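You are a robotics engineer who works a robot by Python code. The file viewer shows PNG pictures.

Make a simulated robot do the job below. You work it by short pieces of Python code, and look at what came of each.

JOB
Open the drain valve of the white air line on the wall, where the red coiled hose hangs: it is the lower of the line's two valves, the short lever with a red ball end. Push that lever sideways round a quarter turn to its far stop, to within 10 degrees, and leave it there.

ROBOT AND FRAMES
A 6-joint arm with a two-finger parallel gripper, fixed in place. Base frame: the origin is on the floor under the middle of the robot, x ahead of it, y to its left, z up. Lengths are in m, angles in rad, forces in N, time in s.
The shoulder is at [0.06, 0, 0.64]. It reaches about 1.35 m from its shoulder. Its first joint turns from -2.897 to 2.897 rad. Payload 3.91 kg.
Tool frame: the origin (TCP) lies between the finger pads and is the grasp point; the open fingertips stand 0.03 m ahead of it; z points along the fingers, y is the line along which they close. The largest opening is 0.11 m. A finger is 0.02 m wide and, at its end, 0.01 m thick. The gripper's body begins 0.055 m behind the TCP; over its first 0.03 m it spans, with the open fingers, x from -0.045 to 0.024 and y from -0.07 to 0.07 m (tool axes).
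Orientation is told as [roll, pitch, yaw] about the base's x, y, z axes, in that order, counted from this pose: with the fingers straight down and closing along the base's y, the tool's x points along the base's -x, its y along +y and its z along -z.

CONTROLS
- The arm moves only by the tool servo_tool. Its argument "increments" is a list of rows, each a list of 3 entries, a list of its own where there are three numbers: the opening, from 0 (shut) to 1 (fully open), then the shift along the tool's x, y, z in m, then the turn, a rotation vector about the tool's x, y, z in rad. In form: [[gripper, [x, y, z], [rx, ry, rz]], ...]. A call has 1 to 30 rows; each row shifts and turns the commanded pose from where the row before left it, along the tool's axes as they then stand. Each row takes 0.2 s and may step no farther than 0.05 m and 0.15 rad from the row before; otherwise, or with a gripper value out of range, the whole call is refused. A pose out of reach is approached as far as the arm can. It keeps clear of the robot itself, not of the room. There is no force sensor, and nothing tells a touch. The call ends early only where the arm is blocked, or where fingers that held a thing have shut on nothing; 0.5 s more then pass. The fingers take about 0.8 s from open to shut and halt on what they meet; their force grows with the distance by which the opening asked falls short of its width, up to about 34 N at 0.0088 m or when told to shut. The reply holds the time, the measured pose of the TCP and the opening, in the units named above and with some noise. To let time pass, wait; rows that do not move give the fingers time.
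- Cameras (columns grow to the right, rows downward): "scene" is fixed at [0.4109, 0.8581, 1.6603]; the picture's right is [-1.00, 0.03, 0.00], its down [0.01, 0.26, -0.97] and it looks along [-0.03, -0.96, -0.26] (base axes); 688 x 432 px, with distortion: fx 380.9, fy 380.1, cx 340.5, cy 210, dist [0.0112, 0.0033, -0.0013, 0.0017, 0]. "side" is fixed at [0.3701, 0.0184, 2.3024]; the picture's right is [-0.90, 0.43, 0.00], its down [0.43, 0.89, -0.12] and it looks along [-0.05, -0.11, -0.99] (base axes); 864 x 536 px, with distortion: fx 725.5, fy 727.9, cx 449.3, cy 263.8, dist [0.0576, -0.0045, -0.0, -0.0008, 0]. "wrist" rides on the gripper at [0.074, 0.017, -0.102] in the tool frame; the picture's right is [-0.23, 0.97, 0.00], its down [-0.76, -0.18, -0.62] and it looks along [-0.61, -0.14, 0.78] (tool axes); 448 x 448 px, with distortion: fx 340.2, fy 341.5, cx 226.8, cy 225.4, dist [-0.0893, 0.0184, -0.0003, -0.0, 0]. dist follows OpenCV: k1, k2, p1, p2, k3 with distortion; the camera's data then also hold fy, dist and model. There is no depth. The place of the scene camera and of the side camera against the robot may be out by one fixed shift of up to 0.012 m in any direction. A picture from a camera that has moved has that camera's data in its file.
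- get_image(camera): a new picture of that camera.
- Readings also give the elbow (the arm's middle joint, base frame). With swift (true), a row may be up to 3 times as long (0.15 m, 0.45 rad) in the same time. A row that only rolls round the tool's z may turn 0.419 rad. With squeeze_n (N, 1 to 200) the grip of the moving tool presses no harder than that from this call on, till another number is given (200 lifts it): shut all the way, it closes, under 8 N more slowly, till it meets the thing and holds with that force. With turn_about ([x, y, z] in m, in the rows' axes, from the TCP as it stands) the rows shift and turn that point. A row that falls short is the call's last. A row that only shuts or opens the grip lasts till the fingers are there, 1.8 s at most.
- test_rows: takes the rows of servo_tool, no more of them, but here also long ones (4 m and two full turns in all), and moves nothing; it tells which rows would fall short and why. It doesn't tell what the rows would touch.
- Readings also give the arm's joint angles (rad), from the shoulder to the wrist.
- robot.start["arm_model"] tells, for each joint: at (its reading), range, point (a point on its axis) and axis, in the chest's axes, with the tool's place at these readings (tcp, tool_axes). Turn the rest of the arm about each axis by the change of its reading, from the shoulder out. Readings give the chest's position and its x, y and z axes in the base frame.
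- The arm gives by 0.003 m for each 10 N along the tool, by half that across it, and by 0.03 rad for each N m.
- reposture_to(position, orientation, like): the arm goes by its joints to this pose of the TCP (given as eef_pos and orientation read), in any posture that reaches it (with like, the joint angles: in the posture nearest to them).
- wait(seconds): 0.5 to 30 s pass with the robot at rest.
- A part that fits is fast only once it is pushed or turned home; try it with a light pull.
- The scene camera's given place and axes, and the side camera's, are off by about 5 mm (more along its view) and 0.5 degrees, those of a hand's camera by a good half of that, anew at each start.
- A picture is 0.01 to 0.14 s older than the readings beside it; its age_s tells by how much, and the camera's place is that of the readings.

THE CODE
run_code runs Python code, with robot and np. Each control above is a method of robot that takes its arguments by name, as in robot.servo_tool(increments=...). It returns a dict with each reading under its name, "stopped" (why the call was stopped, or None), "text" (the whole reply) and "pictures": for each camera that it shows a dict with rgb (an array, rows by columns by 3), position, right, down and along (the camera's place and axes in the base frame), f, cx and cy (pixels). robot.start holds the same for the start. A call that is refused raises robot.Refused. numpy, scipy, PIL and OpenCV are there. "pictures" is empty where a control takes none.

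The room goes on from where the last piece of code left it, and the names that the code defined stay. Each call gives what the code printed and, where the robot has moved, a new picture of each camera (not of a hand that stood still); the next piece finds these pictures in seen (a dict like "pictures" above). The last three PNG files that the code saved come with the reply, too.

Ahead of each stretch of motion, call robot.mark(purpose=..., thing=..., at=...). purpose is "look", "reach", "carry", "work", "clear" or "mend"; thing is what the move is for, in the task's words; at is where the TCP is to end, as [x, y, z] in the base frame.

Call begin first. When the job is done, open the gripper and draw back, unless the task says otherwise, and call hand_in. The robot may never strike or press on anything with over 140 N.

Request:
begin()

```text
The code runs in /workdir/runs/start0.
t: 0.0
eef_pos: [0.5889, 0.2052, 1.118]
orientation: [0.002, 0.002, 0.001]
gripper_width: 0.1101
joint angles: [-0.37, -0.04, 0.0, 1.529, 0.0, 1.651, 0.37]
elbow: [0.0815, 0.008, 1.2324]
chest position: [0.062, -0.0004, 0.6397]
chest axes: [[1.0, 0.0, -0.0027], [0.0, 1.0, -0.0007], [0.0027, 0.0007, 1.0]]
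at 0 s; pictures: scene, wrist, side
```

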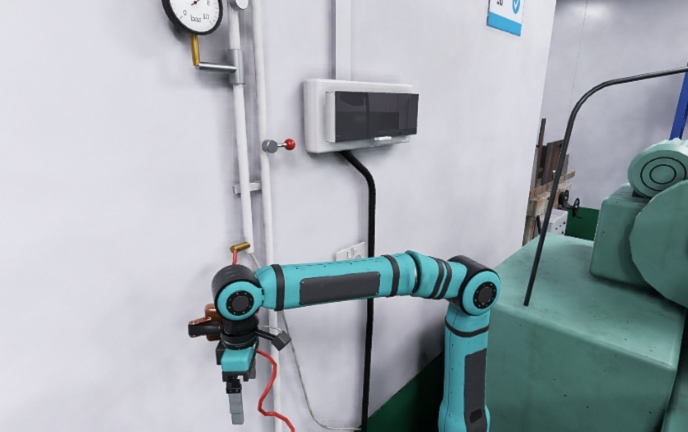

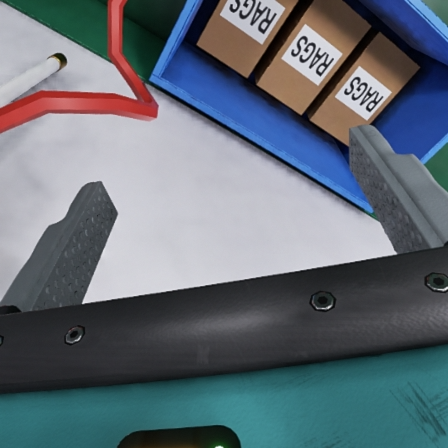

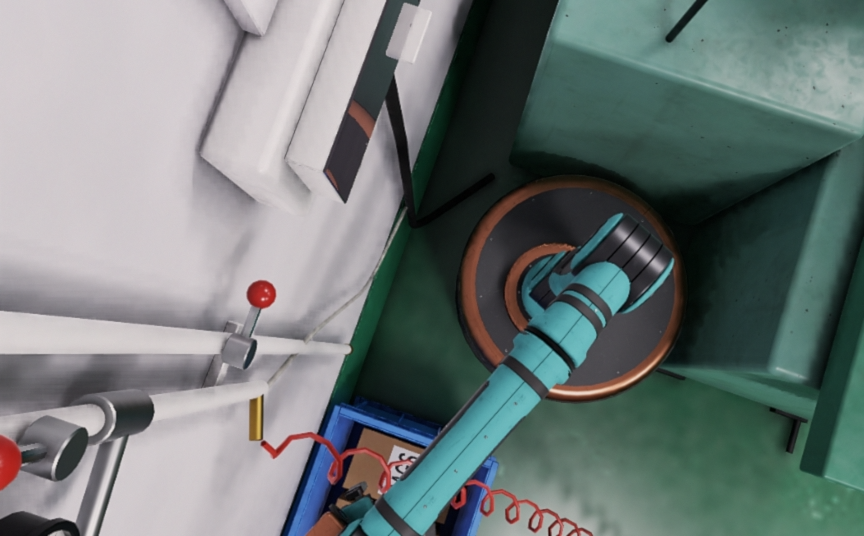

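```python
from PIL import Image
import cv2
S=robot.start
print({k:(v if k not in('pictures',) else None) for k,v in S.items()})
P=S['pictures']
for k,v in P.items():
    print(k,{a:b for a,b in v.items() if a!='rgb'})
def crop(pic,x0,y0,x1,y1,s,name):
    im=Image.fromarray(np.asarray(pic['rgb']).astype(np.uint8)).crop((x0,y0,x1,y1)).resize(((x1-x0)*s,(y1-y0)*s),Image.BICUBIC); im.save(name)
crop(P['scene'],230,110,330,210,9,'a.png')
crop(P['side'],190,260,320,400,7,'b.png')
crop(P['scene'],140,0,440,432,3,'c.png')
```

```text
{'stopped': None, 'text': 't: 0.0\neef_pos: [0.5889, 0.2052, 1.118]\norientation: [0.002, 0.002, 0.001]\ngripper_width: 0.1101\njoint angles: [-0.37, -0.04, 0.0, 1.529, 0.0, 1.651, 0.37]\nelbow: [0.0815, 0.008, 1.2324]\nchest position: [0.062, -0.0004, 0.6397]\nchest axes: [[1.0, 0.0, -0.0027], [0.0, 1.0, -0.0007], [0.0027, 0.0007, 1.0]]', 't': 0.0, 'eef_pos': [0.5889, 0.2052, 1.118], 'orientation': [0.002, 0.002, 0.001], 'gripper_width': 0.1101, 'joint angles': [-0.37, -0.04, 0.0, 1.529, 0.0, 1.651, 0.37], 'elbow': [0.0815, 0.008, 1.2324], 'chest position': [0.062, -0.0004, 0.6397], 'chest axes': [[1.0, 0.0, -0.0027], [0.0, 1.0, -0.0007], [0.0027, 0.0007, 1.0]], 'pictures': None, 'arm_model': {'at': [-0.37036, -0.04067, 0.0, 1.52926, -0.0007, 1.65143, 0.37036], 'range': [[-2.86234, 2.86234], [-1.46608, 2.05949], [0.0, 0.0], [0.03491, 2.56563], [-2.86234, 2.86234], [-2.00713, 2.00713], [-3.00197, 3.00197]], 'point': [[-0.0013, -0.0003, -0.1493], [-0.0017, -0.0004, 0.0007], [-0.0089, -0.0032, 0.1784], [0.0173, 0.0072, 0.5949], [0.1762, 0.0689, 0.6559], [0.5219, 0.2031, 0.6874], [0.5222, 0.2031, 0.6174]], 'axis': [[0.0027, 0.0007, -1.0], [-0.3619, 0.9322, -0.0003], [0.0, 0.0, 0.0], [-0.3619, 0.9322, -0.0003], [0.9288, 0.3606, 0.0848], [-0.3619, 0.9322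, -0.001], [0.0043, 0.0006, -1.0]], 'slides': [False, False, False, False, False, False, False], 'tcp': [0.5228, 0.2032, 0.4824], 'tool_axes': [[-1.0, 0.0, -0.0043], [0.0, 1.0, 0.0006], [0.0043, 0.0006, -1.0]]}}
scene {'position': array([0.4109, 0.8581, 1.6603]), 'right': array([-0.9997,  0.0261,  0.    ]), 'down': array([ 0.0068,  0.2617, -0.9651]), 'along': array([-0.0252, -0.9648, -0.2618]), 'f': 380.9, 'cx': 340.5, 'cy': 210.0, 'fy': 380.1, 'dist': array([ 0.0112,  0.0033, -0.0013,  0.0017,  0.    ]), 'model': 'radial', 'age_s': 0.017}
wrist {'position': array([0.5152, 0.2213, 1.2209]), 'right': array([ 2.280e-01,  9.736e-01, -8.000e-04]), 'down': array([ 0.7614, -0.1778,  0.6233]), 'along': array([ 0.6068, -0.1428, -0.782 ]), 'f': 340.2, 'cx': 226.8, 'cy': 225.4, 'fy': 341.5, 'dist': array([-0.0893,  0.0184, -0.0003, -0.    ,  0.    ]), 'model': 'radial', 'age_s': 0.034}
side {'position': array([0.3701, 0.0184, 2.3024]), 'right': array([-0.9015,  0.4328,  0.    ]), 'down': array([ 0.4296,  0.8947, -0.1223]), 'along': array([-0.0529, -0.1103, -0.9925]), 'f': 725.5, 'cx': 449.3, 'cy': 263.8, 'fy': 727.9, 'dist': array([ 0.0576, -0.0045, -0.    , -0.0008,  0.    ]), 'model': 'radial', 'age_s': 0.037}
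at 0 s; pictures: a.png, b.png, c.png
```

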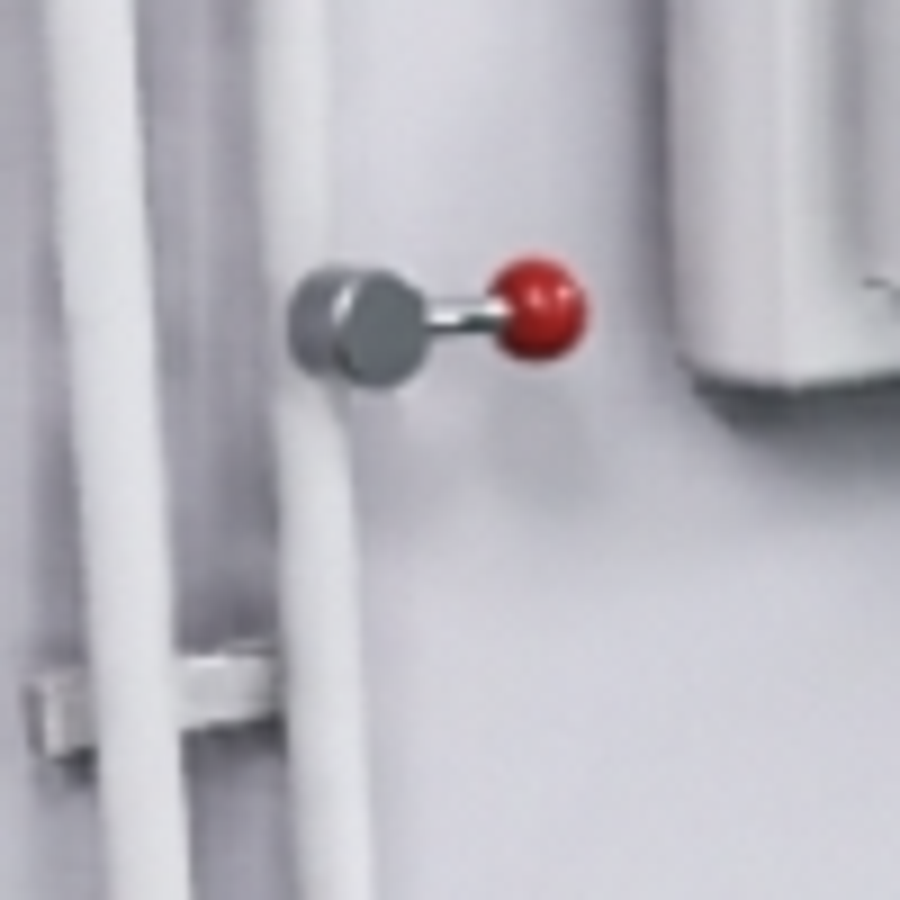

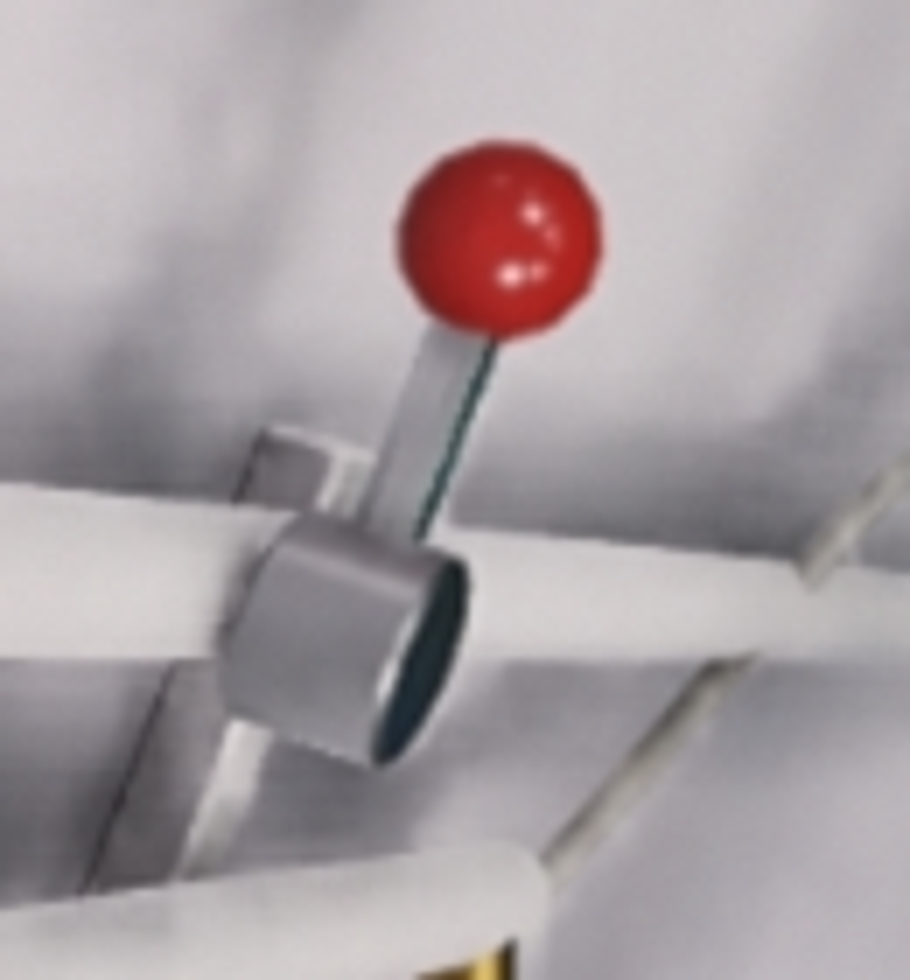

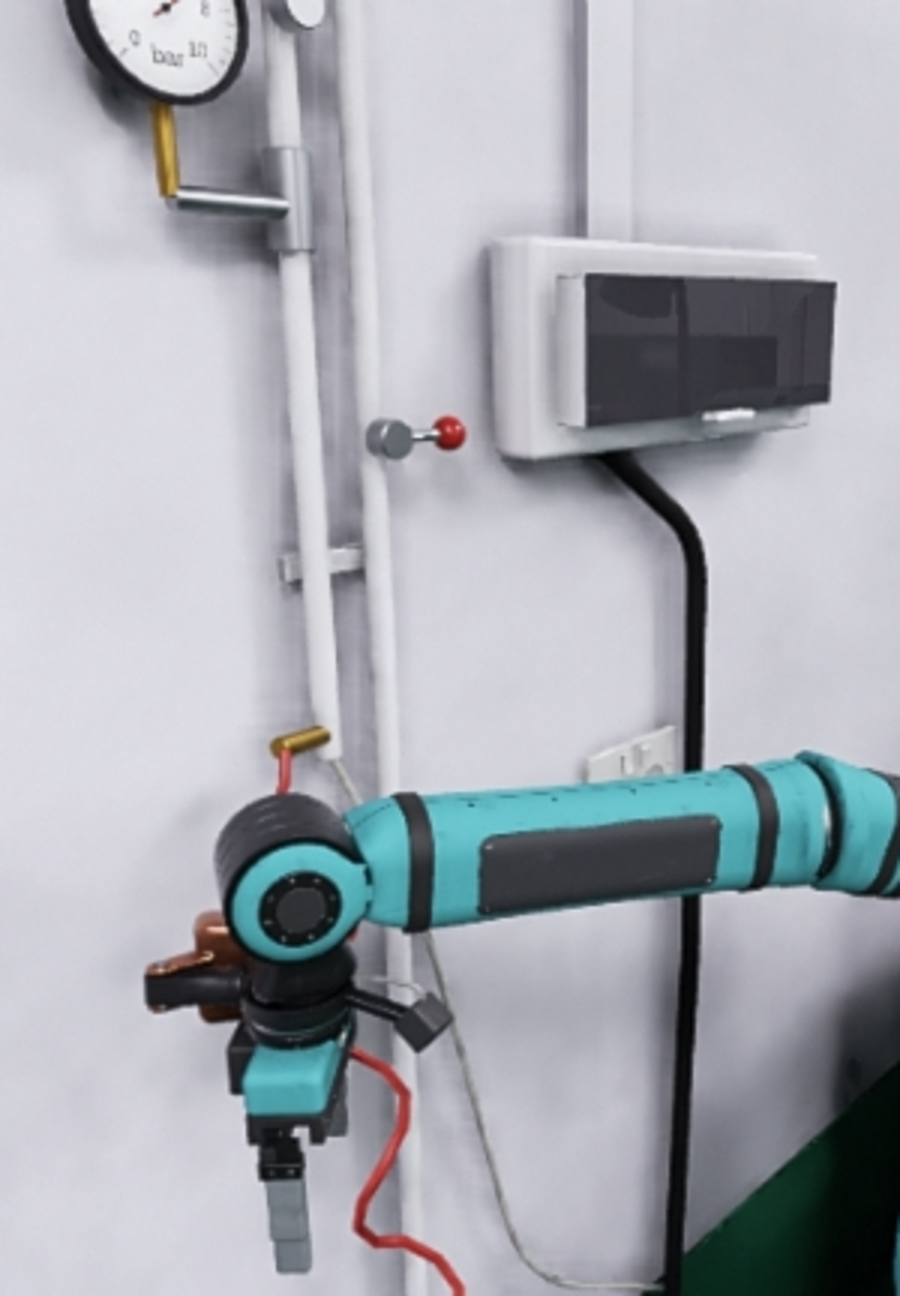

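```python
def ray(pic,u,v):
    K=np.array([[pic['f'],0,pic['cx']],[0,pic['fy'],pic['cy']],[0,0,1.]])
    x,y=cv2.undistortPoints(np.array([[[u,v]]],float),K,np.array(pic['dist']))[0,0]
    d=np.array(pic['right'])*x+np.array(pic['down'])*y+np.array(pic['along'])
    return np.array(pic['position']),d/np.linalg.norm(d)
def proj(pic,p):
    K=np.array([[pic['f'],0,pic['cx']],[0,pic['fy'],pic['cy']],[0,0,1.]])
    R=np.array([pic['right'],pic['down'],pic['along']])
    q=(np.atleast_2d(p)-pic['position'])@R.T
    return cv2.projectPoints(q,np.zeros(3),np.zeros(3),K,np.array(pic['dist']))[0].reshape(-1,2)
def tri(*rs):
    A=np.zeros((3,3));b=np.zeros(3)
    for o,d in rs:
        M=np.eye(3)-np.outer(d,d);A+=M;b+=M@o
    p=np.linalg.solve(A,b)
    return p,[round(float(np.linalg.norm(np.cross(p-o,d))),4) for o,d in rs]
def redblob(pic,x0,y0,x1,y1):
    im=np.asarray(pic['rgb']).astype(float)[y0:y1,x0:x1]
    m=((im[...,0]-np.maximum(im[...,1],im[...,2]))>50).astype(np.uint8)
    cs,_=cv2.findContours(m,cv2.RETR_EXTERNAL,cv2.CHAIN_APPROX_NONE)
    c=max(cs,key=cv2.contourArea); mm=np.zeros_like(m); cv2.drawContours(mm,[cv2.convexHull(c)],-1,1,-1)
    ys,xs=np.nonzero(mm); return xs.mean()+x0,ys.mean()+y0,np.sqrt(len(xs)/np.pi)
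sc,sd=P['scene'],P['side']
a=redblob(sc,275,130,305,160);b=redblob(sd,240,270,290,320);print(a,b)
ball,e=tri(ray(sc,*a[:2]),ray(sd,*b[:2]));print('ball',ball,e, b[2]/726*((ball-sd['position'])@sd['along']), a[2]/380*((ball-sc['position'])@sc['along']))
hf,e=tri(ray(sc,230+382/9-.5,110+330/9-.5),ray(sd,190+421/7-.5,260+661/7-.5));print('hub face',hf,e)
hb,e=tri(ray(sc,230+335/9-.5,110+322/9-.5),ray(sd,190+268/7-.5,260+612/7-.5));print('hub back',hb,e)
# box corners
for n,s1,s2 in [('box dark lower left',(335.3,141.5),(346,203)),('box dark upper left',(335,91.5),(324,170)),('brass tip',(232,249),(256,439)),('upper hub face',(242,2),(71,455))]:
    print(n,tri(ray(sc,*s1),ray(sd,*s2)))
# wall line on floor
for u,v in [(352,400),(410,235),(490,5)]:
    o,d=ray(sd,u,v);print(o+d*(0-o[2])/d[2])
crop(sd,0,380,180,536,5,'a.png')
crop(sd,180,0,500,320,3,'b.png')
```

```text
(np.float64(289.6375), np.float64(143.5375), np.float64(5.046265044040321)) (np.float64(261.50233281493), np.float64(294.0326594090202), np.float64(14.306406146065385))
ball [ 0.51431547 -0.11718491  1.57072552] [0.0004, 0.0004] 0.014454454493602897 0.012772354632016975
hub face [ 0.55046613 -0.06782766  1.56887506] [0.0008, 0.0008]
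hub back [ 0.56616957 -0.08355981  1.5696546 ] [0.0, 0.0]
box dark lower left (array([ 0.39872384, -0.16496203,  1.57134098]), [0.0007, 0.0007])
box dark upper left (array([ 0.39883538, -0.16709868,  1.69793158]), [0.0004, 0.0004])
brass tip (array([0.64387026, 0.00819671, 1.3355399 ]), [0.0012, 0.0012])
upper hub face (array([ 0.5912204 , -0.02417253,  1.86826983]), [0.0011, 0.0011])
[0.70503988 0.01552341 0.        ]
[ 0.32096404 -0.37585111  0.        ]
[-0.24799646 -0.95652562  0.        ]
at 0 s; pictures: a.png, b.png
```

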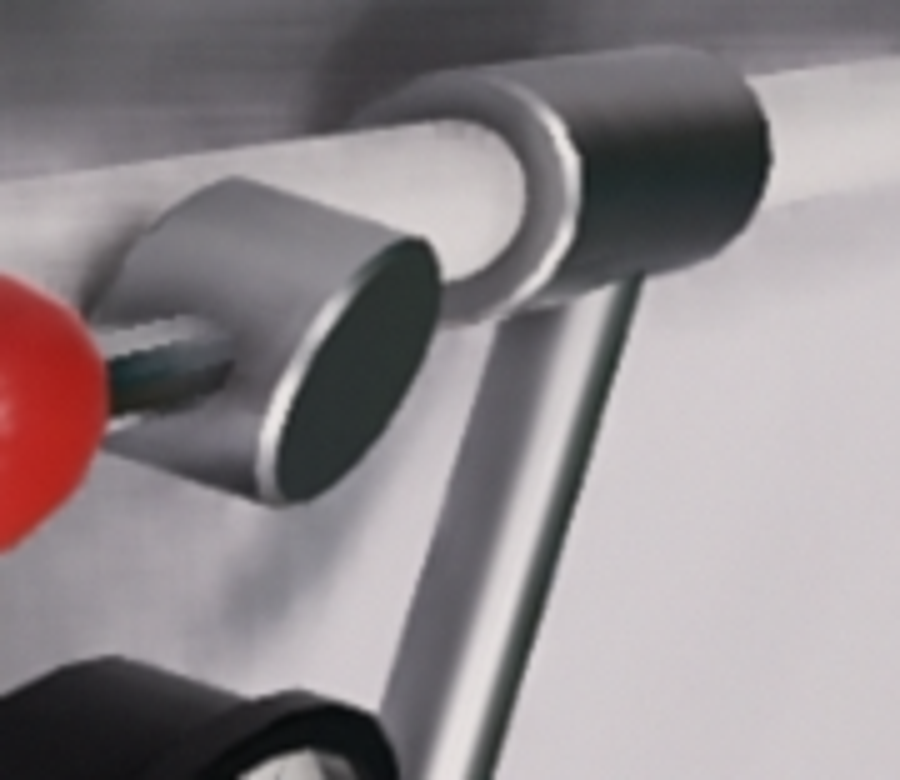

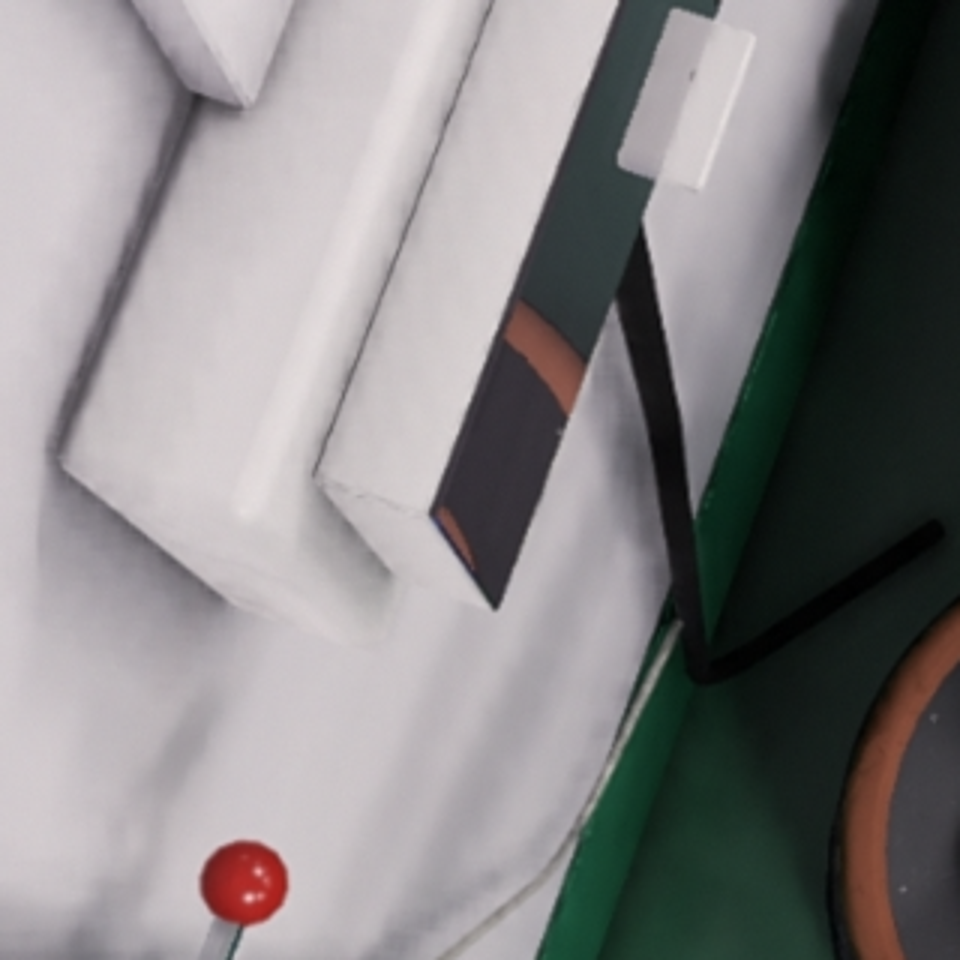

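```python
from scipy.spatial.transform import Rotation as Rot, Slerp
def atz(pic,u,v,z):
    o,d=ray(pic,u,v);return o+d*(z-o[2])/d[2]
A=atz(sd,180+432/3,515/3,1.698);B=atz(sd,180+620/3,0,1.698);d=A-B;print('box top edge dir',np.degrees(np.arctan2(d[1],d[0])))
A=atz(sd,180+497/3,608/3,1.571);B=atz(sd,180+721/3,0,1.571);d=A-B;print('box low edge dir',np.degrees(np.arctan2(d[1],d[0])))
A=atz(sd,180+537/3,959/3,.5);B=atz(sd,180+880/3,0,.5);d=A-B;print('green edge dir',np.degrees(np.arctan2(d[1],d[0])))
ang=np.radians(45.5)
t=np.array([np.cos(ang),np.sin(ang),0]);n=np.array([-t[1],t[0],0]);up=np.array([0,0,1.])
W=lambda p:np.round([p@t,p@n,p[2]],4)
print('ball',W(ball),'hf',W(hf),'hb',W(hb),'wall at box top',W(atz(sd,201,155,1.73)))
wr=P['wrist']
p,e=tri(ray(wr,152,110),ray(sc,260,410),ray(sd,335,480));print('hose',W(p),e)
p,e=tri(ray(sc,235,263),ray(sd,274,455));print('hose top',W(p),e)
p,e=tri(ray(sc,526,304),ray(sd,669,39));print('black pipe foot',p,e)
R0=np.diag([-1.,1,-1])
def pose(r): return np.array(r['eef_pos']),Rot.from_euler('xyz',r['orientation']).as_matrix()@R0
def rows_from(p,R,poses):
    rows=[]
    for g,q,Q in poses:
        rows.append([float(g),(R.T@(q-p)).tolist(),Rot.from_matrix(R.T@Q).as_rotvec().tolist()]);p,R=q,Q
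    return rows
Rg=np.column_stack([-t,np.cross(-n,-t),-n]);print(Rg)
p0,Ra=pose(S)
p1=ball+n*0.08
sl=Slerp([0,1],Rot.from_matrix([Ra,Rg]))
N=20;poses=[]
c1=p0+(p1-p0)*0.33+n*0.03;c2=p1+n*0.09-up*0.03
for i in range(1,N+1):
    u=i/N;s=u*u*(3-2*u)*0.6+0.4*u
    q=(1-s)**3*p0+3*s*(1-s)**2*c1+3*s*s*(1-s)*c2+s**3*p1
    poses.append((max(0.33,1-0.67*u*1.5),q,sl(min(1,s/0.93)).as_matrix()))
rows=rows_from(p0,Ra,poses)
print(max(np.linalg.norm(r[1]) for r in rows),max(np.linalg.norm(r[2]) for r in rows))
print(robot.test_rows(increments=rows)['text'])
# own arm model for joint and elbow check
M=S['arm_model'];C=np.array(S['chest axes']).T;cp=np.array(S['chest position'])
def fk(q):
    T=np.eye(4);pts=[]
    for i in range(7):
        a=np.array(M['axis'][i]);pt=np.array(M['point'][i]);pts.append(cp+C@(T[:3,:3]@pt+T[:3,3]))
        Ri=Rot.from_rotvec(a*(q[i]-M['at'][i])).as_matrix();Ti=np.eye(4);Ti[:3,:3]=Ri;Ti[:3,3]=pt-Ri@pt;T=T@Ti
    return cp+C@(T[:3,:3]@M['tcp']+T[:3,3]),C@T[:3,:3]@np.array(M['tool_axes']).T,pts
from scipy.optimize import least_squares
def ik(p,R,q0):
    f=lambda q:np.r_[fk(q)[0]-p,0.3*Rot.from_matrix(fk(q)[1].T@R).as_rotvec(),q[2]]
    return least_squares(f,q0).x
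q=np.array(M['at'])
for g,pp,RR in poses[1::2]:
    q=ik(pp,RR,q);print(np.round(q,2),'elbow',np.round(fk(q)[2][3],2),'tip',W(pp+RR[:,2]*.03))
hub=hf-n*((hf-ball)@n)
for sgn in(1,-1):
    qq=q.copy()
    for a in (30,60,90):
        Q=Rot.from_rotvec(n*sgn*np.radians(a)).as_matrix();pp=hub+Q@(ball+n*.023-hub);qq=ik(pp,Q@Rg,qq)
    print(sgn,W(pp),np.round(qq,2),np.round(fk(qq)[2][3],2))
```

```text
box top edge dir 45.48872493741721
box low edge dir 45.09037665080728
green edge dir 45.27504909332868
ball [ 0.2769 -0.449   1.5707] hf [ 0.3374 -0.4402  1.5689] hb [ 0.3372 -0.4624  1.5697] wall at box top [ 0.1872 -0.4909  1.73  ]
hose [ 0.5186 -0.3354  0.9858] [0.022, 0.0263, 0.0421]
hose top [ 0.4709 -0.4268  1.3125] [0.0016, 0.0016]
black pipe foot [-0.26107489 -0.32897943  0.99092824] [0.0065, 0.0065]
[[-0.70090926  0.          0.71325045]
 [-0.71325045  0.         -0.70090926]
 [-0.         -1.         -0.        ]]
0.0435630425918803 0.12014591717507812
every row is in reach
[-0.39 -0.05  0.    1.5  -0.1   1.69  0.34] elbow [0.07 0.   1.23] tip [ 0.5413 -0.279   1.1147]
[-0.43 -0.08 -0.    1.46 -0.25  1.76  0.29] elbow [ 0.06 -0.    1.23] tip [ 0.5118 -0.2836  1.1592]
[-0.47 -0.12 -0.    1.41 -0.44  1.83  0.18] elbow [ 0.04 -0.01  1.23] tip [ 0.472  -0.2901  1.22  ]
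[-0.51 -0.16  0.    1.35 -0.67  1.87  0.02] elbow [ 0.02 -0.03  1.23] tip [ 0.4256 -0.2991  1.2927]
[-0.55 -0.21  0.    1.3  -0.91  1.86 -0.17] elbow [-0.01 -0.04  1.23] tip [ 0.3782 -0.3112  1.3695]
[-0.56 -0.25 -0.    1.27 -1.11  1.77 -0.36] elbow [-0.03 -0.06  1.23] tip [ 0.3362 -0.3267  1.4413]
[-0.53 -0.3   0.    1.27 -1.24  1.61 -0.51] elbow [-0.05 -0.07  1.22] tip [ 0.3048 -0.3452  1.4998]
[-0.46 -0.33  0.    1.29 -1.31  1.41 -0.61] elbow [-0.07 -0.07  1.22] tip [ 0.2862 -0.3654  1.5407]
[-0.37 -0.36  0.    1.32 -1.32  1.23 -0.65] elbow [-0.09 -0.06  1.21] tip [ 0.2787 -0.3845  1.5633]
[-0.32 -0.34 -0.    1.29 -1.28  1.19 -0.68] elbow [-0.09 -0.05  1.21] tip [ 0.2769 -0.399   1.5707]
1 [ 0.3393 -0.426   1.6294] [-0.26 -0.14  0.    0.99 -1.2   1.18 -2.37] [ 0.03 -0.01  1.23]
-1 [ 0.3356 -0.426   1.5083] [-0.25 -0.29  0.    1.4  -1.31  1.09  1.04] [-0.06 -0.03  1.22]
at 0 s; pictures: scene, wrist, side
```

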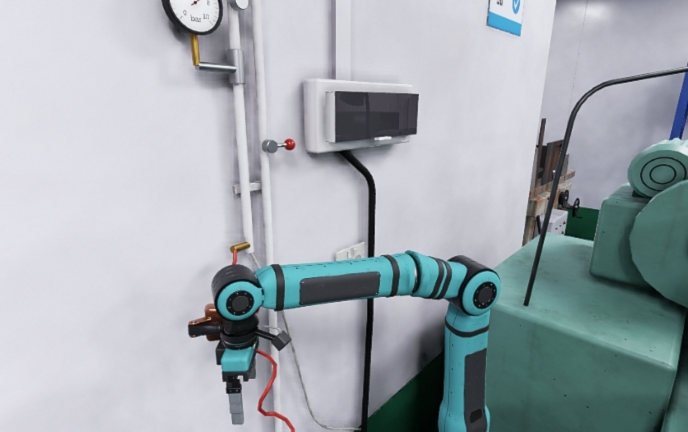

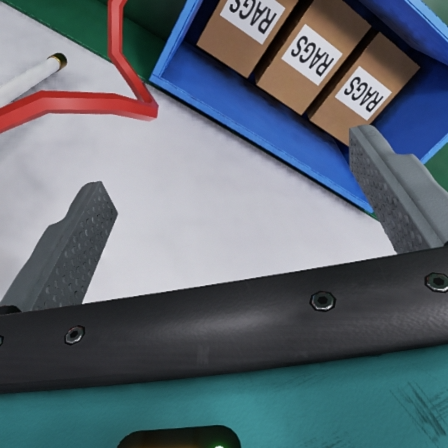

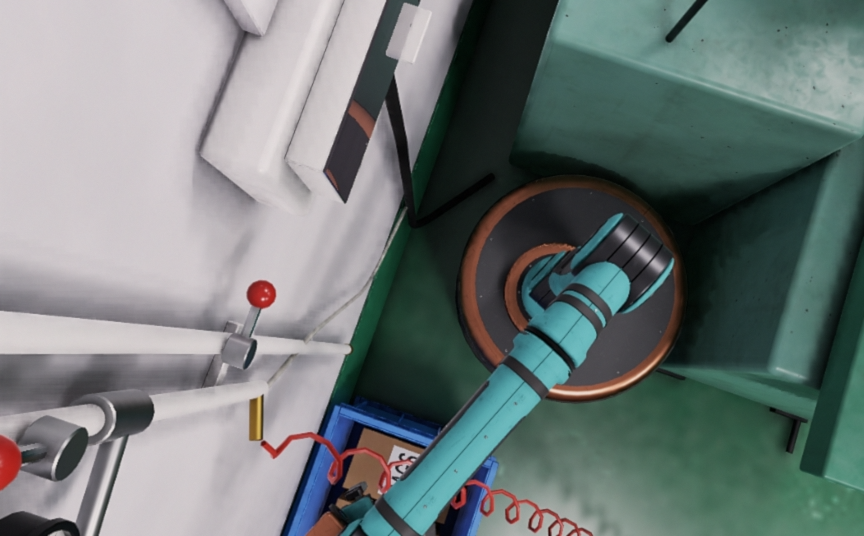

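```python
def redmask(pic):
    im=np.asarray(pic['rgb']).astype(float);return ((im[...,0]-np.maximum(im[...,1],im[...,2]))>60)&(np.abs(im[...,1]-im[...,2])<18)
ms,md=redmask(sc),redmask(sd)
for v in list(range(250,266,5))+list(range(350,432,6)):
    us=np.nonzero(ms[v,228:300])[0]
    if not len(us):continue
    o,d=ray(sc,us.mean()+228,v);L=np.arange(.6,1.5,.003);pts=o+L[:,None]*d;uv=np.round(proj(sd,pts)).astype(int)
    ok=[i for i,(a,b) in enumerate(uv) if 0<=a<864 and 400<=b<536 and md[b,a]]
    if ok:print(v,W(pts[ok[0]]),W(pts[ok[-1]]),np.round(proj(wr,pts[ok[0]])))
crop(sd,230,380,530,536,4,'a.png');crop(sc,170,230,330,432,5,'b.png')
```

```text
255 [ 0.4701 -0.4225  1.3329] [ 0.4587 -0.4418  1.3242] [[-69520897.  87871840.]]
260 [ 0.471  -0.4248  1.3202] [ 0.4598 -0.444   1.3113] [[-924950. 1130066.]]
350 [ 0.4707 -0.3491  1.1185] [ 0.468  -0.3532  1.1151] [[-37. 244.]]
356 [ 0.4978 -0.2772  1.1529] [ 0.4577 -0.3355  1.1023] [[ 17. 194.]]
362 [ 0.4874 -0.2753  1.1334] [ 0.4595 -0.3147  1.0978] [[ 14. 135.]]
368 [ 0.4805 -0.2789  1.1127] [ 0.461  -0.3061  1.0873] [[ 23. 108.]]
374 [ 0.482  -0.2798  1.0978] [ 0.4641 -0.3049  1.0738] [[45. 97.]]
380 [ 0.4909 -0.2776  1.089 ] [ 0.4654 -0.3141  1.0534] [[79. 96.]]
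386 [ 0.5019 -0.274   1.0824] [ 0.4678 -0.3239  1.033 ] [[113.  97.]]
392 [ 0.5097 -0.2768  1.0705] [ 0.4702 -0.3361  1.0107] [[134. 103.]]
398 [ 0.5176 -0.2794  1.0587] [ 0.4754 -0.3443  0.9922] [[153. 107.]]
404 [ 0.5211 -0.2813  1.0445] [ 0.4785 -0.3476  0.9752] [[162. 104.]]
410 [ 0.5227 -0.2784  1.0318] [ 0.4793 -0.3459  0.9596] [[170.  94.]]
416 [ 0.4791 -0.2716  0.9904] [ 0.4778 -0.2733  0.9883] [[120.  26.]]
at 0 s; pictures: a.png, b.png
```

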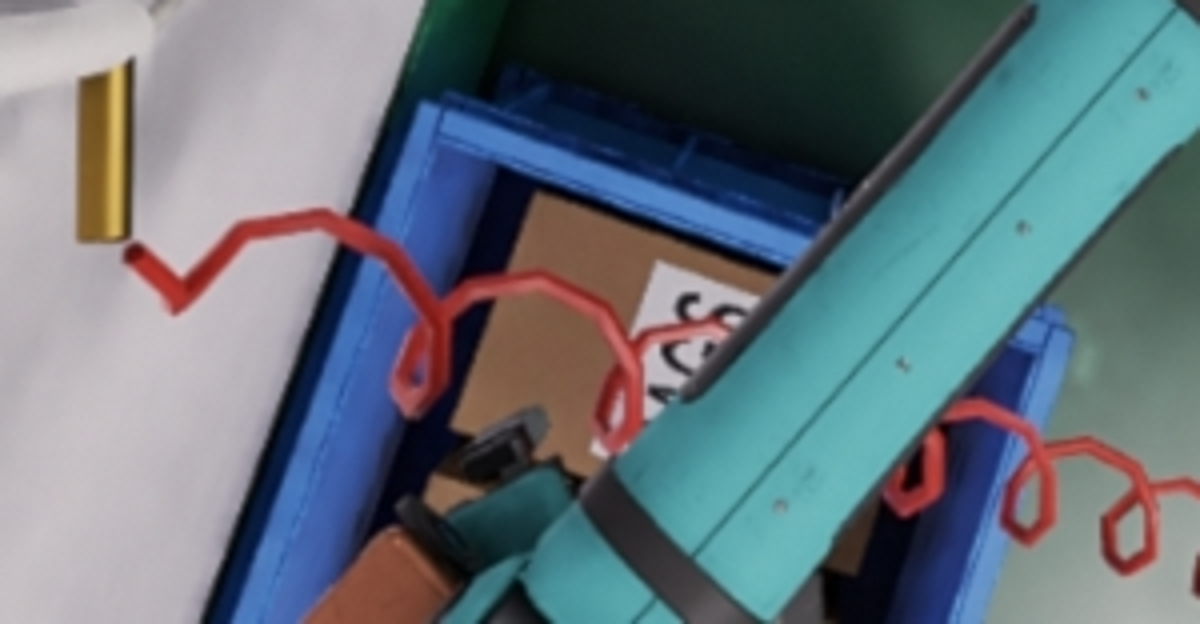

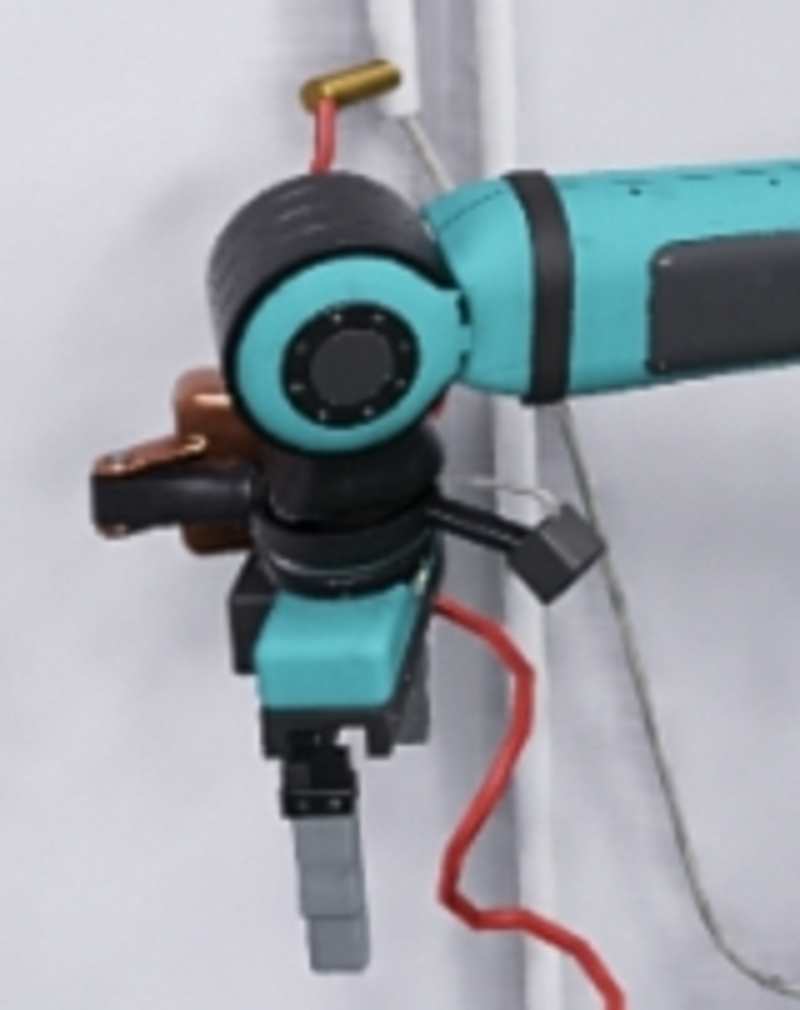

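```python
from scipy.ndimage import distance_transform_edt as edt
mw=redmask(wr);Dw=edt(~mw);Dd=edt(~md)
for v in range(350,432,5):
    us=np.nonzero(ms[v,250:300])[0]
    if not len(us):continue
    o,d=ray(sc,us.mean()+250,v);L=np.arange(.7,1.3,.002);pts=o+L[:,None]*d
    a=np.round(proj(sd,pts)).astype(int);b=np.round(np.clip(proj(wr,pts),-1e4,1e4)).astype(int)
    best=[]
    for i in range(len(L)):
        if 0<=a[i,0]<864 and 400<=a[i,1]<536 and 0<=b[i,0]<448 and 0<=b[i,1]<448:
            best.append((Dd[a[i,1],a[i,0]]*1.7+Dw[b[i,1],b[i,0]]*.6,i))
    if best:
        e,i=min(best);print(v,round(e,1),W(pts[i]),a[i],b[i])
print(W(p0),proj(sd,p0+[0,-.06,-.03]),proj(sc,p0+[0,-.06,-.03]))
# hose in side view, assuming it hangs in the plane t=0.485
for u,v in [(263,443),(274,456),(310,435),(339,460),(333,482),(365,450),(384,491),(410,461),(457,507),(487,514)]:
    o,d=ray(sd,u,v);print((u,v),[W(o+d*(tt-o@t)/(d@t)) for tt in(.46,.485,.51)])
```

```text
350 98.8 [ 0.5022 -0.3008  1.1583] [370 488] [  9 273]
355 42.6 [ 0.4927 -0.2881  1.1472] [380 483] [  1 203]
360 10.6 [ 0.4865 -0.2797  1.1357] [387 480] [  5 149]
365 0.0 [ 0.48   -0.279   1.1199] [390 474] [ 10 115]
370 0.0 [ 0.482  -0.279   1.1084] [390 474] [ 33 106]
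375 0.0 [ 0.484  -0.2789  1.0969] [390 474] [52 97]
380 0.0 [ 0.4913 -0.277   1.0896] [390 478] [80 96]
385 0.0 [ 0.4986 -0.2749  1.0824] [390 482] [104  95]
390 0.0 [ 0.5074 -0.2742  1.0756] [389 487] [129  99]
395 0.0 [ 0.5137 -0.2772  1.0651] [387 489] [144 104]
400 0.0 [ 0.5192 -0.2814  1.0534] [384 490] [156 109]
405 0.0 [ 0.5166 -0.2904  1.0333] [381 485] [151 107]
410 0.0 [ 0.5142 -0.2916  1.0178] [381 481] [151  98]
415 0.0 [ 0.4853 -0.2874  0.9871] [391 463] [122  54]
420 3.4 [ 0.4688 -0.262   0.9785] [408 458] [116   0]
425 41.8 [ 0.4474 -0.2778  0.9387] [405 440] [95  0]
430 73.8 [ 0.4286 -0.2912  0.9013] [402 426] [82  0]
[ 0.5591 -0.2762  1.118 ] [[361.14078359 484.79987415]] [[250.70638353 377.47324294]]
(263, 443) [array([ 0.46  , -0.4445,  1.325 ]), array([ 0.485 , -0.4703,  1.1946]), array([ 0.51  , -0.4961,  1.0643])]
(274, 456) [array([ 0.46  , -0.4156,  1.3784]), array([ 0.485 , -0.4375,  1.2551]), array([ 0.51  , -0.4594,  1.1319])]
(310, 435) [array([ 0.46  , -0.4154,  1.1467]), array([ 0.485 , -0.4373,  0.9926]), array([ 0.51  , -0.4593,  0.8385])]
(339, 460) [array([ 0.46  , -0.3491,  1.2625]), array([ 0.485 , -0.3621,  1.1238]), array([ 0.51  , -0.3752,  0.9851])]
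(333, 482) [array([ 0.46  , -0.3335,  1.4067]), array([ 0.485 , -0.3445,  1.2872]), array([ 0.51  , -0.3555,  1.1678])]
(365, 450) [array([ 0.46  , -0.3296,  1.1087]), array([ 0.485 , -0.34  ,  0.9495]), array([ 0.51  , -0.3505,  0.7903])]
(384, 491) [array([ 0.46  , -0.2737,  1.3579]), array([ 0.485 , -0.2767,  1.232 ]), array([ 0.51  , -0.2797,  1.106 ])]
(410, 461) [array([ 0.46  , -0.256 ,  1.0621]), array([ 0.485 , -0.2566,  0.8967]), array([ 0.51  , -0.2573,  0.7313])]
(457, 507) [array([ 0.46  , -0.1762,  1.2972]), array([ 0.485 , -0.1662,  1.1631]), array([ 0.51  , -0.1562,  1.0291])]
(487, 514) [array([ 0.46  , -0.1327,  1.2723]), array([ 0.485 , -0.1169,  1.135 ]), array([ 0.51  , -0.1011,  0.9976])]
at 0 s; pictures: none, as the robot has not moved
```

```python
ang=np.radians(45.3)
t=np.array([np.cos(ang),np.sin(ang),0]);n=np.array([-t[1],t[0],0])
Bw=lambda a,b,c:a*t+b*n+c*up
Rg=np.column_stack([-t,np.cross(-n,-t),-n]);sl=Slerp([0,1],Rot.from_matrix([Ra,Rg]))
hp=np.array([Bw(*x) for x in[(.457,-.452,1.335),(.472,-.425,1.31),(.45,-.40,1.25),(.465,-.35,1.23),(.495,-.345,1.2),(.49,-.35,1.15),(.46,-.33,1.12),(.48,-.279,1.13),(.52,-.28,1.05),(.47,-.26,.98),(.5,-.2,1.02),(.5,-.1,.95)]])
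hose=np.vstack([np.linspace(a,b,10) for a,b in zip(hp,hp[1:])])
def box(x0,x1,y0,y1,z0,z1):return np.array(np.meshgrid(np.linspace(x0,x1,5),np.linspace(y0,y1,7),np.linspace(z0,z1,5))).reshape(3,-1).T
hand=np.vstack([box(-.01,.01,-.07,.07,-.055,.03),box(-.045,.024,-.07,.07,-.12,-.055),box(.05,.1,-.01,.04,-.13,-.08),box(-.1,0,-.08,.02,-.19,-.1)])
c1=p0+0.06*t+0.09*n+0.12*up;c2=p1+n*0.13-up*0.02+t*0.02
N=22;poses=[]
for i in range(1,N+1):
    u=i/N;s=u*u*(3-2*u)*0.6+0.4*u
    q=(1-s)**3*p0+3*s*(1-s)**2*c1+3*s*s*(1-s)*c2+s**3*p1
    r=np.clip((s-.04)/.92,0,1);r=.5*r+.5*r*r*(3-2*r)
    poses.append((max(0.33,1-0.67*u*4),q,sl(r).as_matrix()))
rows=rows_from(p0,Ra,poses)
print(max(np.linalg.norm(r[1]) for r in rows),max(np.linalg.norm(r[2]) for r in rows))
from scipy.spatial.distance import cdist
q=np.array(M['at'])
for g,pp,RR in [(1,p0,Ra)]+poses:
    H=pp+hand@RR.T;q=ik(pp,RR,q);print(W(pp),round(cdist(H,hose).min(),3),round((H@n).min(),3),np.round(q,2),np.round(fk(q)[2][3],2))
print(robot.test_rows(increments=rows)['text'])
```

```text
0.04349196239866399 0.13751463057122493
[ 0.5601 -0.2743  1.118 ] 0.024 -0.402 [-0.37 -0.03 -0.    1.53  0.    1.65  0.37] [0.08 0.01 1.23]
[ 0.5635 -0.2686  1.1261] 0.028 -0.396 [-0.38 -0.03 -0.    1.51  0.    1.66  0.38] [0.09 0.01 1.23]
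[ 0.5663 -0.2617  1.1375] 0.03 -0.388 [-0.4  -0.03 -0.    1.48 -0.01  1.69  0.39] [0.09 0.01 1.23]
[ 0.5675 -0.2544  1.1525] 0.032 -0.378 [-0.42 -0.02 -0.    1.45 -0.04  1.71  0.4 ] [0.09 0.01 1.23]
[ 0.566  -0.2471  1.1711] 0.037 -0.365 [-0.45 -0.02  0.    1.42 -0.09  1.75  0.4 ] [0.09 0.01 1.23]
[ 0.561  -0.2405  1.1934] 0.051 -0.351 [-0.48 -0.02 -0.    1.38 -0.16  1.79  0.39] [0.09 0.01 1.23]
[ 0.5518 -0.2351  1.2193] 0.049 -0.336 [-0.52 -0.03  0.    1.34 -0.24  1.84  0.36] [0.09 0.01 1.23]
[ 0.5384 -0.2314  1.2483] 0.06 -0.32 [-0.55 -0.04  0.    1.3  -0.34  1.89  0.32] [0.08 0.01 1.23]
[ 0.5208 -0.2297  1.2799] 0.076 -0.304 [-0.59 -0.05 -0.    1.27 -0.46  1.93  0.25] [0.08 0.01 1.23]
[ 0.4995 -0.2303  1.3133] 0.107 -0.3 [-0.62 -0.06  0.    1.24 -0.59  1.97  0.17] [0.07 0.   1.23]
[ 0.4753 -0.2333  1.3476] 0.135 -0.302 [-0.65 -0.09 -0.    1.22 -0.74  1.98  0.06] [ 0.06 -0.    1.23]
[ 0.4491 -0.2386  1.3819] 0.153 -0.306 [-0.67 -0.11 -0.    1.21 -0.88  1.97 -0.05] [ 0.04 -0.01  1.23]
[ 0.4222 -0.2463  1.4151] 0.163 -0.311 [-0.69 -0.15 -0.    1.21 -1.02  1.94 -0.16] [ 0.03 -0.03  1.23]
[ 0.3955 -0.256   1.4463] 0.18 -0.316 [-0.69 -0.18 -0.    1.22 -1.14  1.88 -0.27] [ 0.01 -0.04  1.23]
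[ 0.3702 -0.2676  1.4748] 0.197 -0.323 [-0.68 -0.22  0.    1.24 -1.23  1.81 -0.37] [-0.   -0.05  1.23]
[ 0.3473 -0.2805  1.4997] 0.207 -0.331 [-0.66 -0.25 -0.    1.25 -1.3   1.72 -0.45] [-0.02 -0.06  1.23]
[ 0.3275 -0.2944  1.5207] 0.214 -0.339 [-0.62 -0.28 -0.    1.26 -1.34  1.62 -0.51] [-0.04 -0.07  1.22]
[ 0.3111 -0.3087  1.5376] 0.223 -0.349 [-0.57 -0.31 -0.    1.28 -1.36  1.52 -0.56] [-0.05 -0.07  1.22]
[ 0.2985 -0.323   1.5504] 0.231 -0.359 [-0.51 -0.33  0.    1.29 -1.36  1.42 -0.6 ] [-0.07 -0.07  1.22]
[ 0.2894 -0.3366  1.5596] 0.237 -0.37 [-0.45 -0.34 -0.    1.3  -1.35  1.33 -0.63] [-0.08 -0.07  1.21]
[ 0.2834 -0.349   1.5655] 0.24 -0.38 [-0.4  -0.35  0.    1.3  -1.33  1.26 -0.65] [-0.09 -0.06  1.21]
[ 0.2799 -0.3596  1.569 ] 0.242 -0.39 [-0.35 -0.34  0.    1.3  -1.31  1.22 -0.67] [-0.09 -0.05  1.21]
[ 0.2782 -0.368   1.5707] 0.243 -0.398 [-0.32 -0.34 -0.    1.29 -1.28  1.19 -0.68] [-0.09 -0.05  1.21]
every row is in reach
at 0 s; pictures: scene, wrist, side
```

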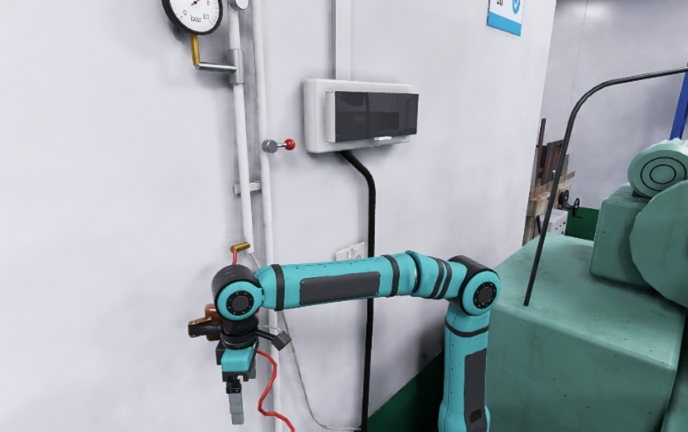

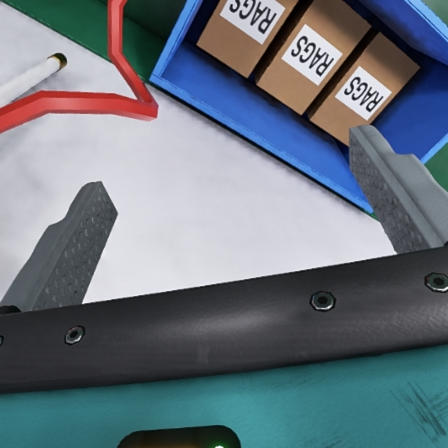

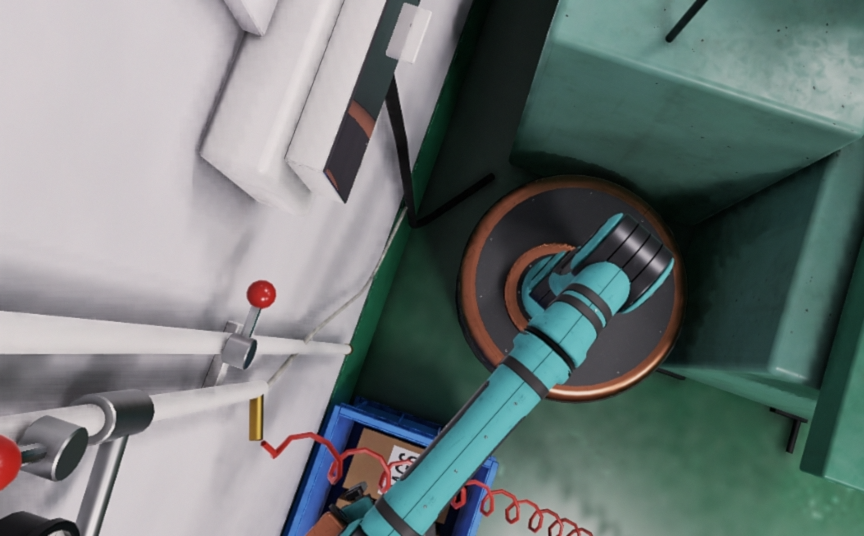

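```python
robot.mark(purpose="reach",thing="drain valve lever with the red ball end",at=p1.tolist())
r=robot.servo_tool(increments=rows);print(r['text'],r['stopped'])
pc,Rc=p1.copy(),Rg.copy()
pm,Rm=pose(r);print(W(pm),W(pc),Rot.from_matrix(Rm.T@Rc).as_rotvec())
```

```text
t: 5.7
eef_pos: [0.4533, -0.0593, 1.5723]
orientation: [-1.568, 0.0, 0.79]
gripper_width: 0.0363
joint angles: [-0.326, -0.339, 0.0, 1.281, -1.283, 1.204, -0.682]
elbow: [-0.0846, -0.0477, 1.213]
joints allow a turn about the tool's z of: [3.665, -2.269]
chest position: [0.0602, -0.0002, 0.6389]
chest axes: [[1.0, 0.0, -0.001], [0.0, 1.0, 0.0001], [0.001, -0.0001, 1.0]] None
[ 0.2767 -0.3639  1.5723] [ 0.2782 -0.368   1.5707] [ 2.79632670e-03 -6.34150740e-04 -8.86646931e-07]
at 6 s; pictures: scene, wrist, side
```

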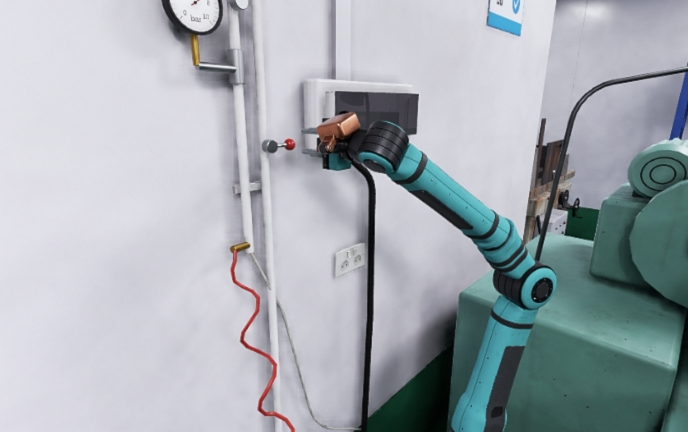

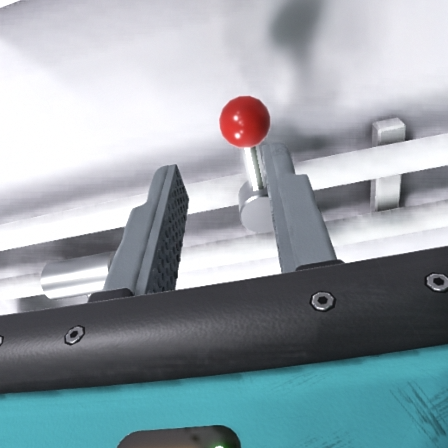

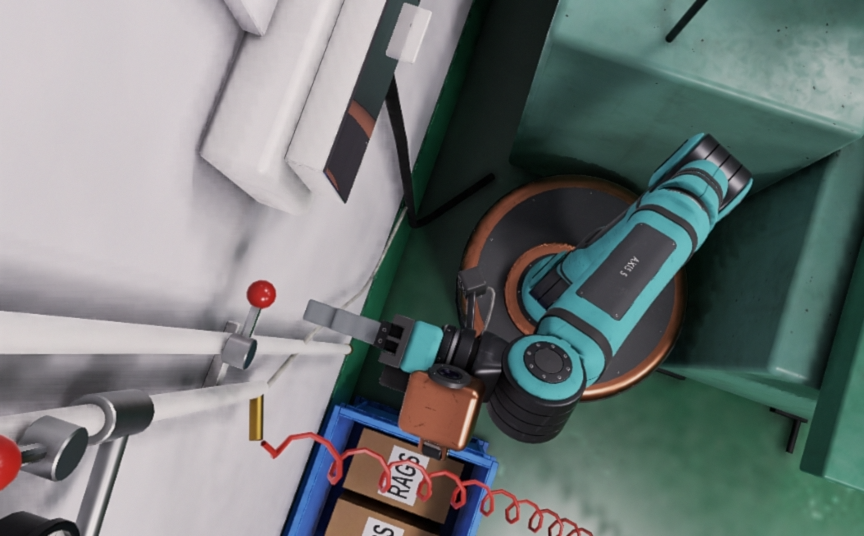

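```python
def overlay(pic,pts,x0,y0,x1,y1,s,name):
    im=np.array(Image.fromarray(np.asarray(pic['rgb']).astype(np.uint8)).crop((x0,y0,x1,y1)).resize(((x1-x0)*s,(y1-y0)*s),Image.BICUBIC))
    for u,v in proj(pic,np.array(pts)):
        cv2.circle(im,(int((u+.5-x0)*s),int((v+.5-y0)*s)),3,(0,255,0),-1)
    Image.fromarray(im).save(name)
def tips(p,R,w):return [p+R@np.array([x,y,.03]) for x in(-.01,.01) for y in(-w/2-.01,-w/2,w/2,w/2+.01)]
s1={k:v for k,v in seen.items()}
T=tips(pm,Rm,r['gripper_width'])+[ball,hf]
overlay(s1['side'],T,210,260,390,380,6,'a.png');overlay(s1['scene'],T,255,110,345,180,11,'b.png');overlay(s1['wrist'],T,110,70,350,300,4,'c.png')
bw=redblob(s1['wrist'],200,80,300,170);print(bw,proj(s1['wrist'],ball))
for i in range(4):
    g=robot.get_image(camera='wrist');print(g.get('eef_pos'),g['pictures']['wrist']['position'])
```

```text
(np.float64(243.33102081268584), np.float64(121.61744301288405), np.float64(25.344611859700862)) [[227.79852771 129.62114384]]
None [ 0.3312 -0.0409  1.5545]
None [ 0.3312 -0.0409  1.5545]
None [ 0.3312 -0.0409  1.5545]
None [ 0.3312 -0.0409  1.5545]
at 6 s; pictures: a.png, b.png, c.png
```

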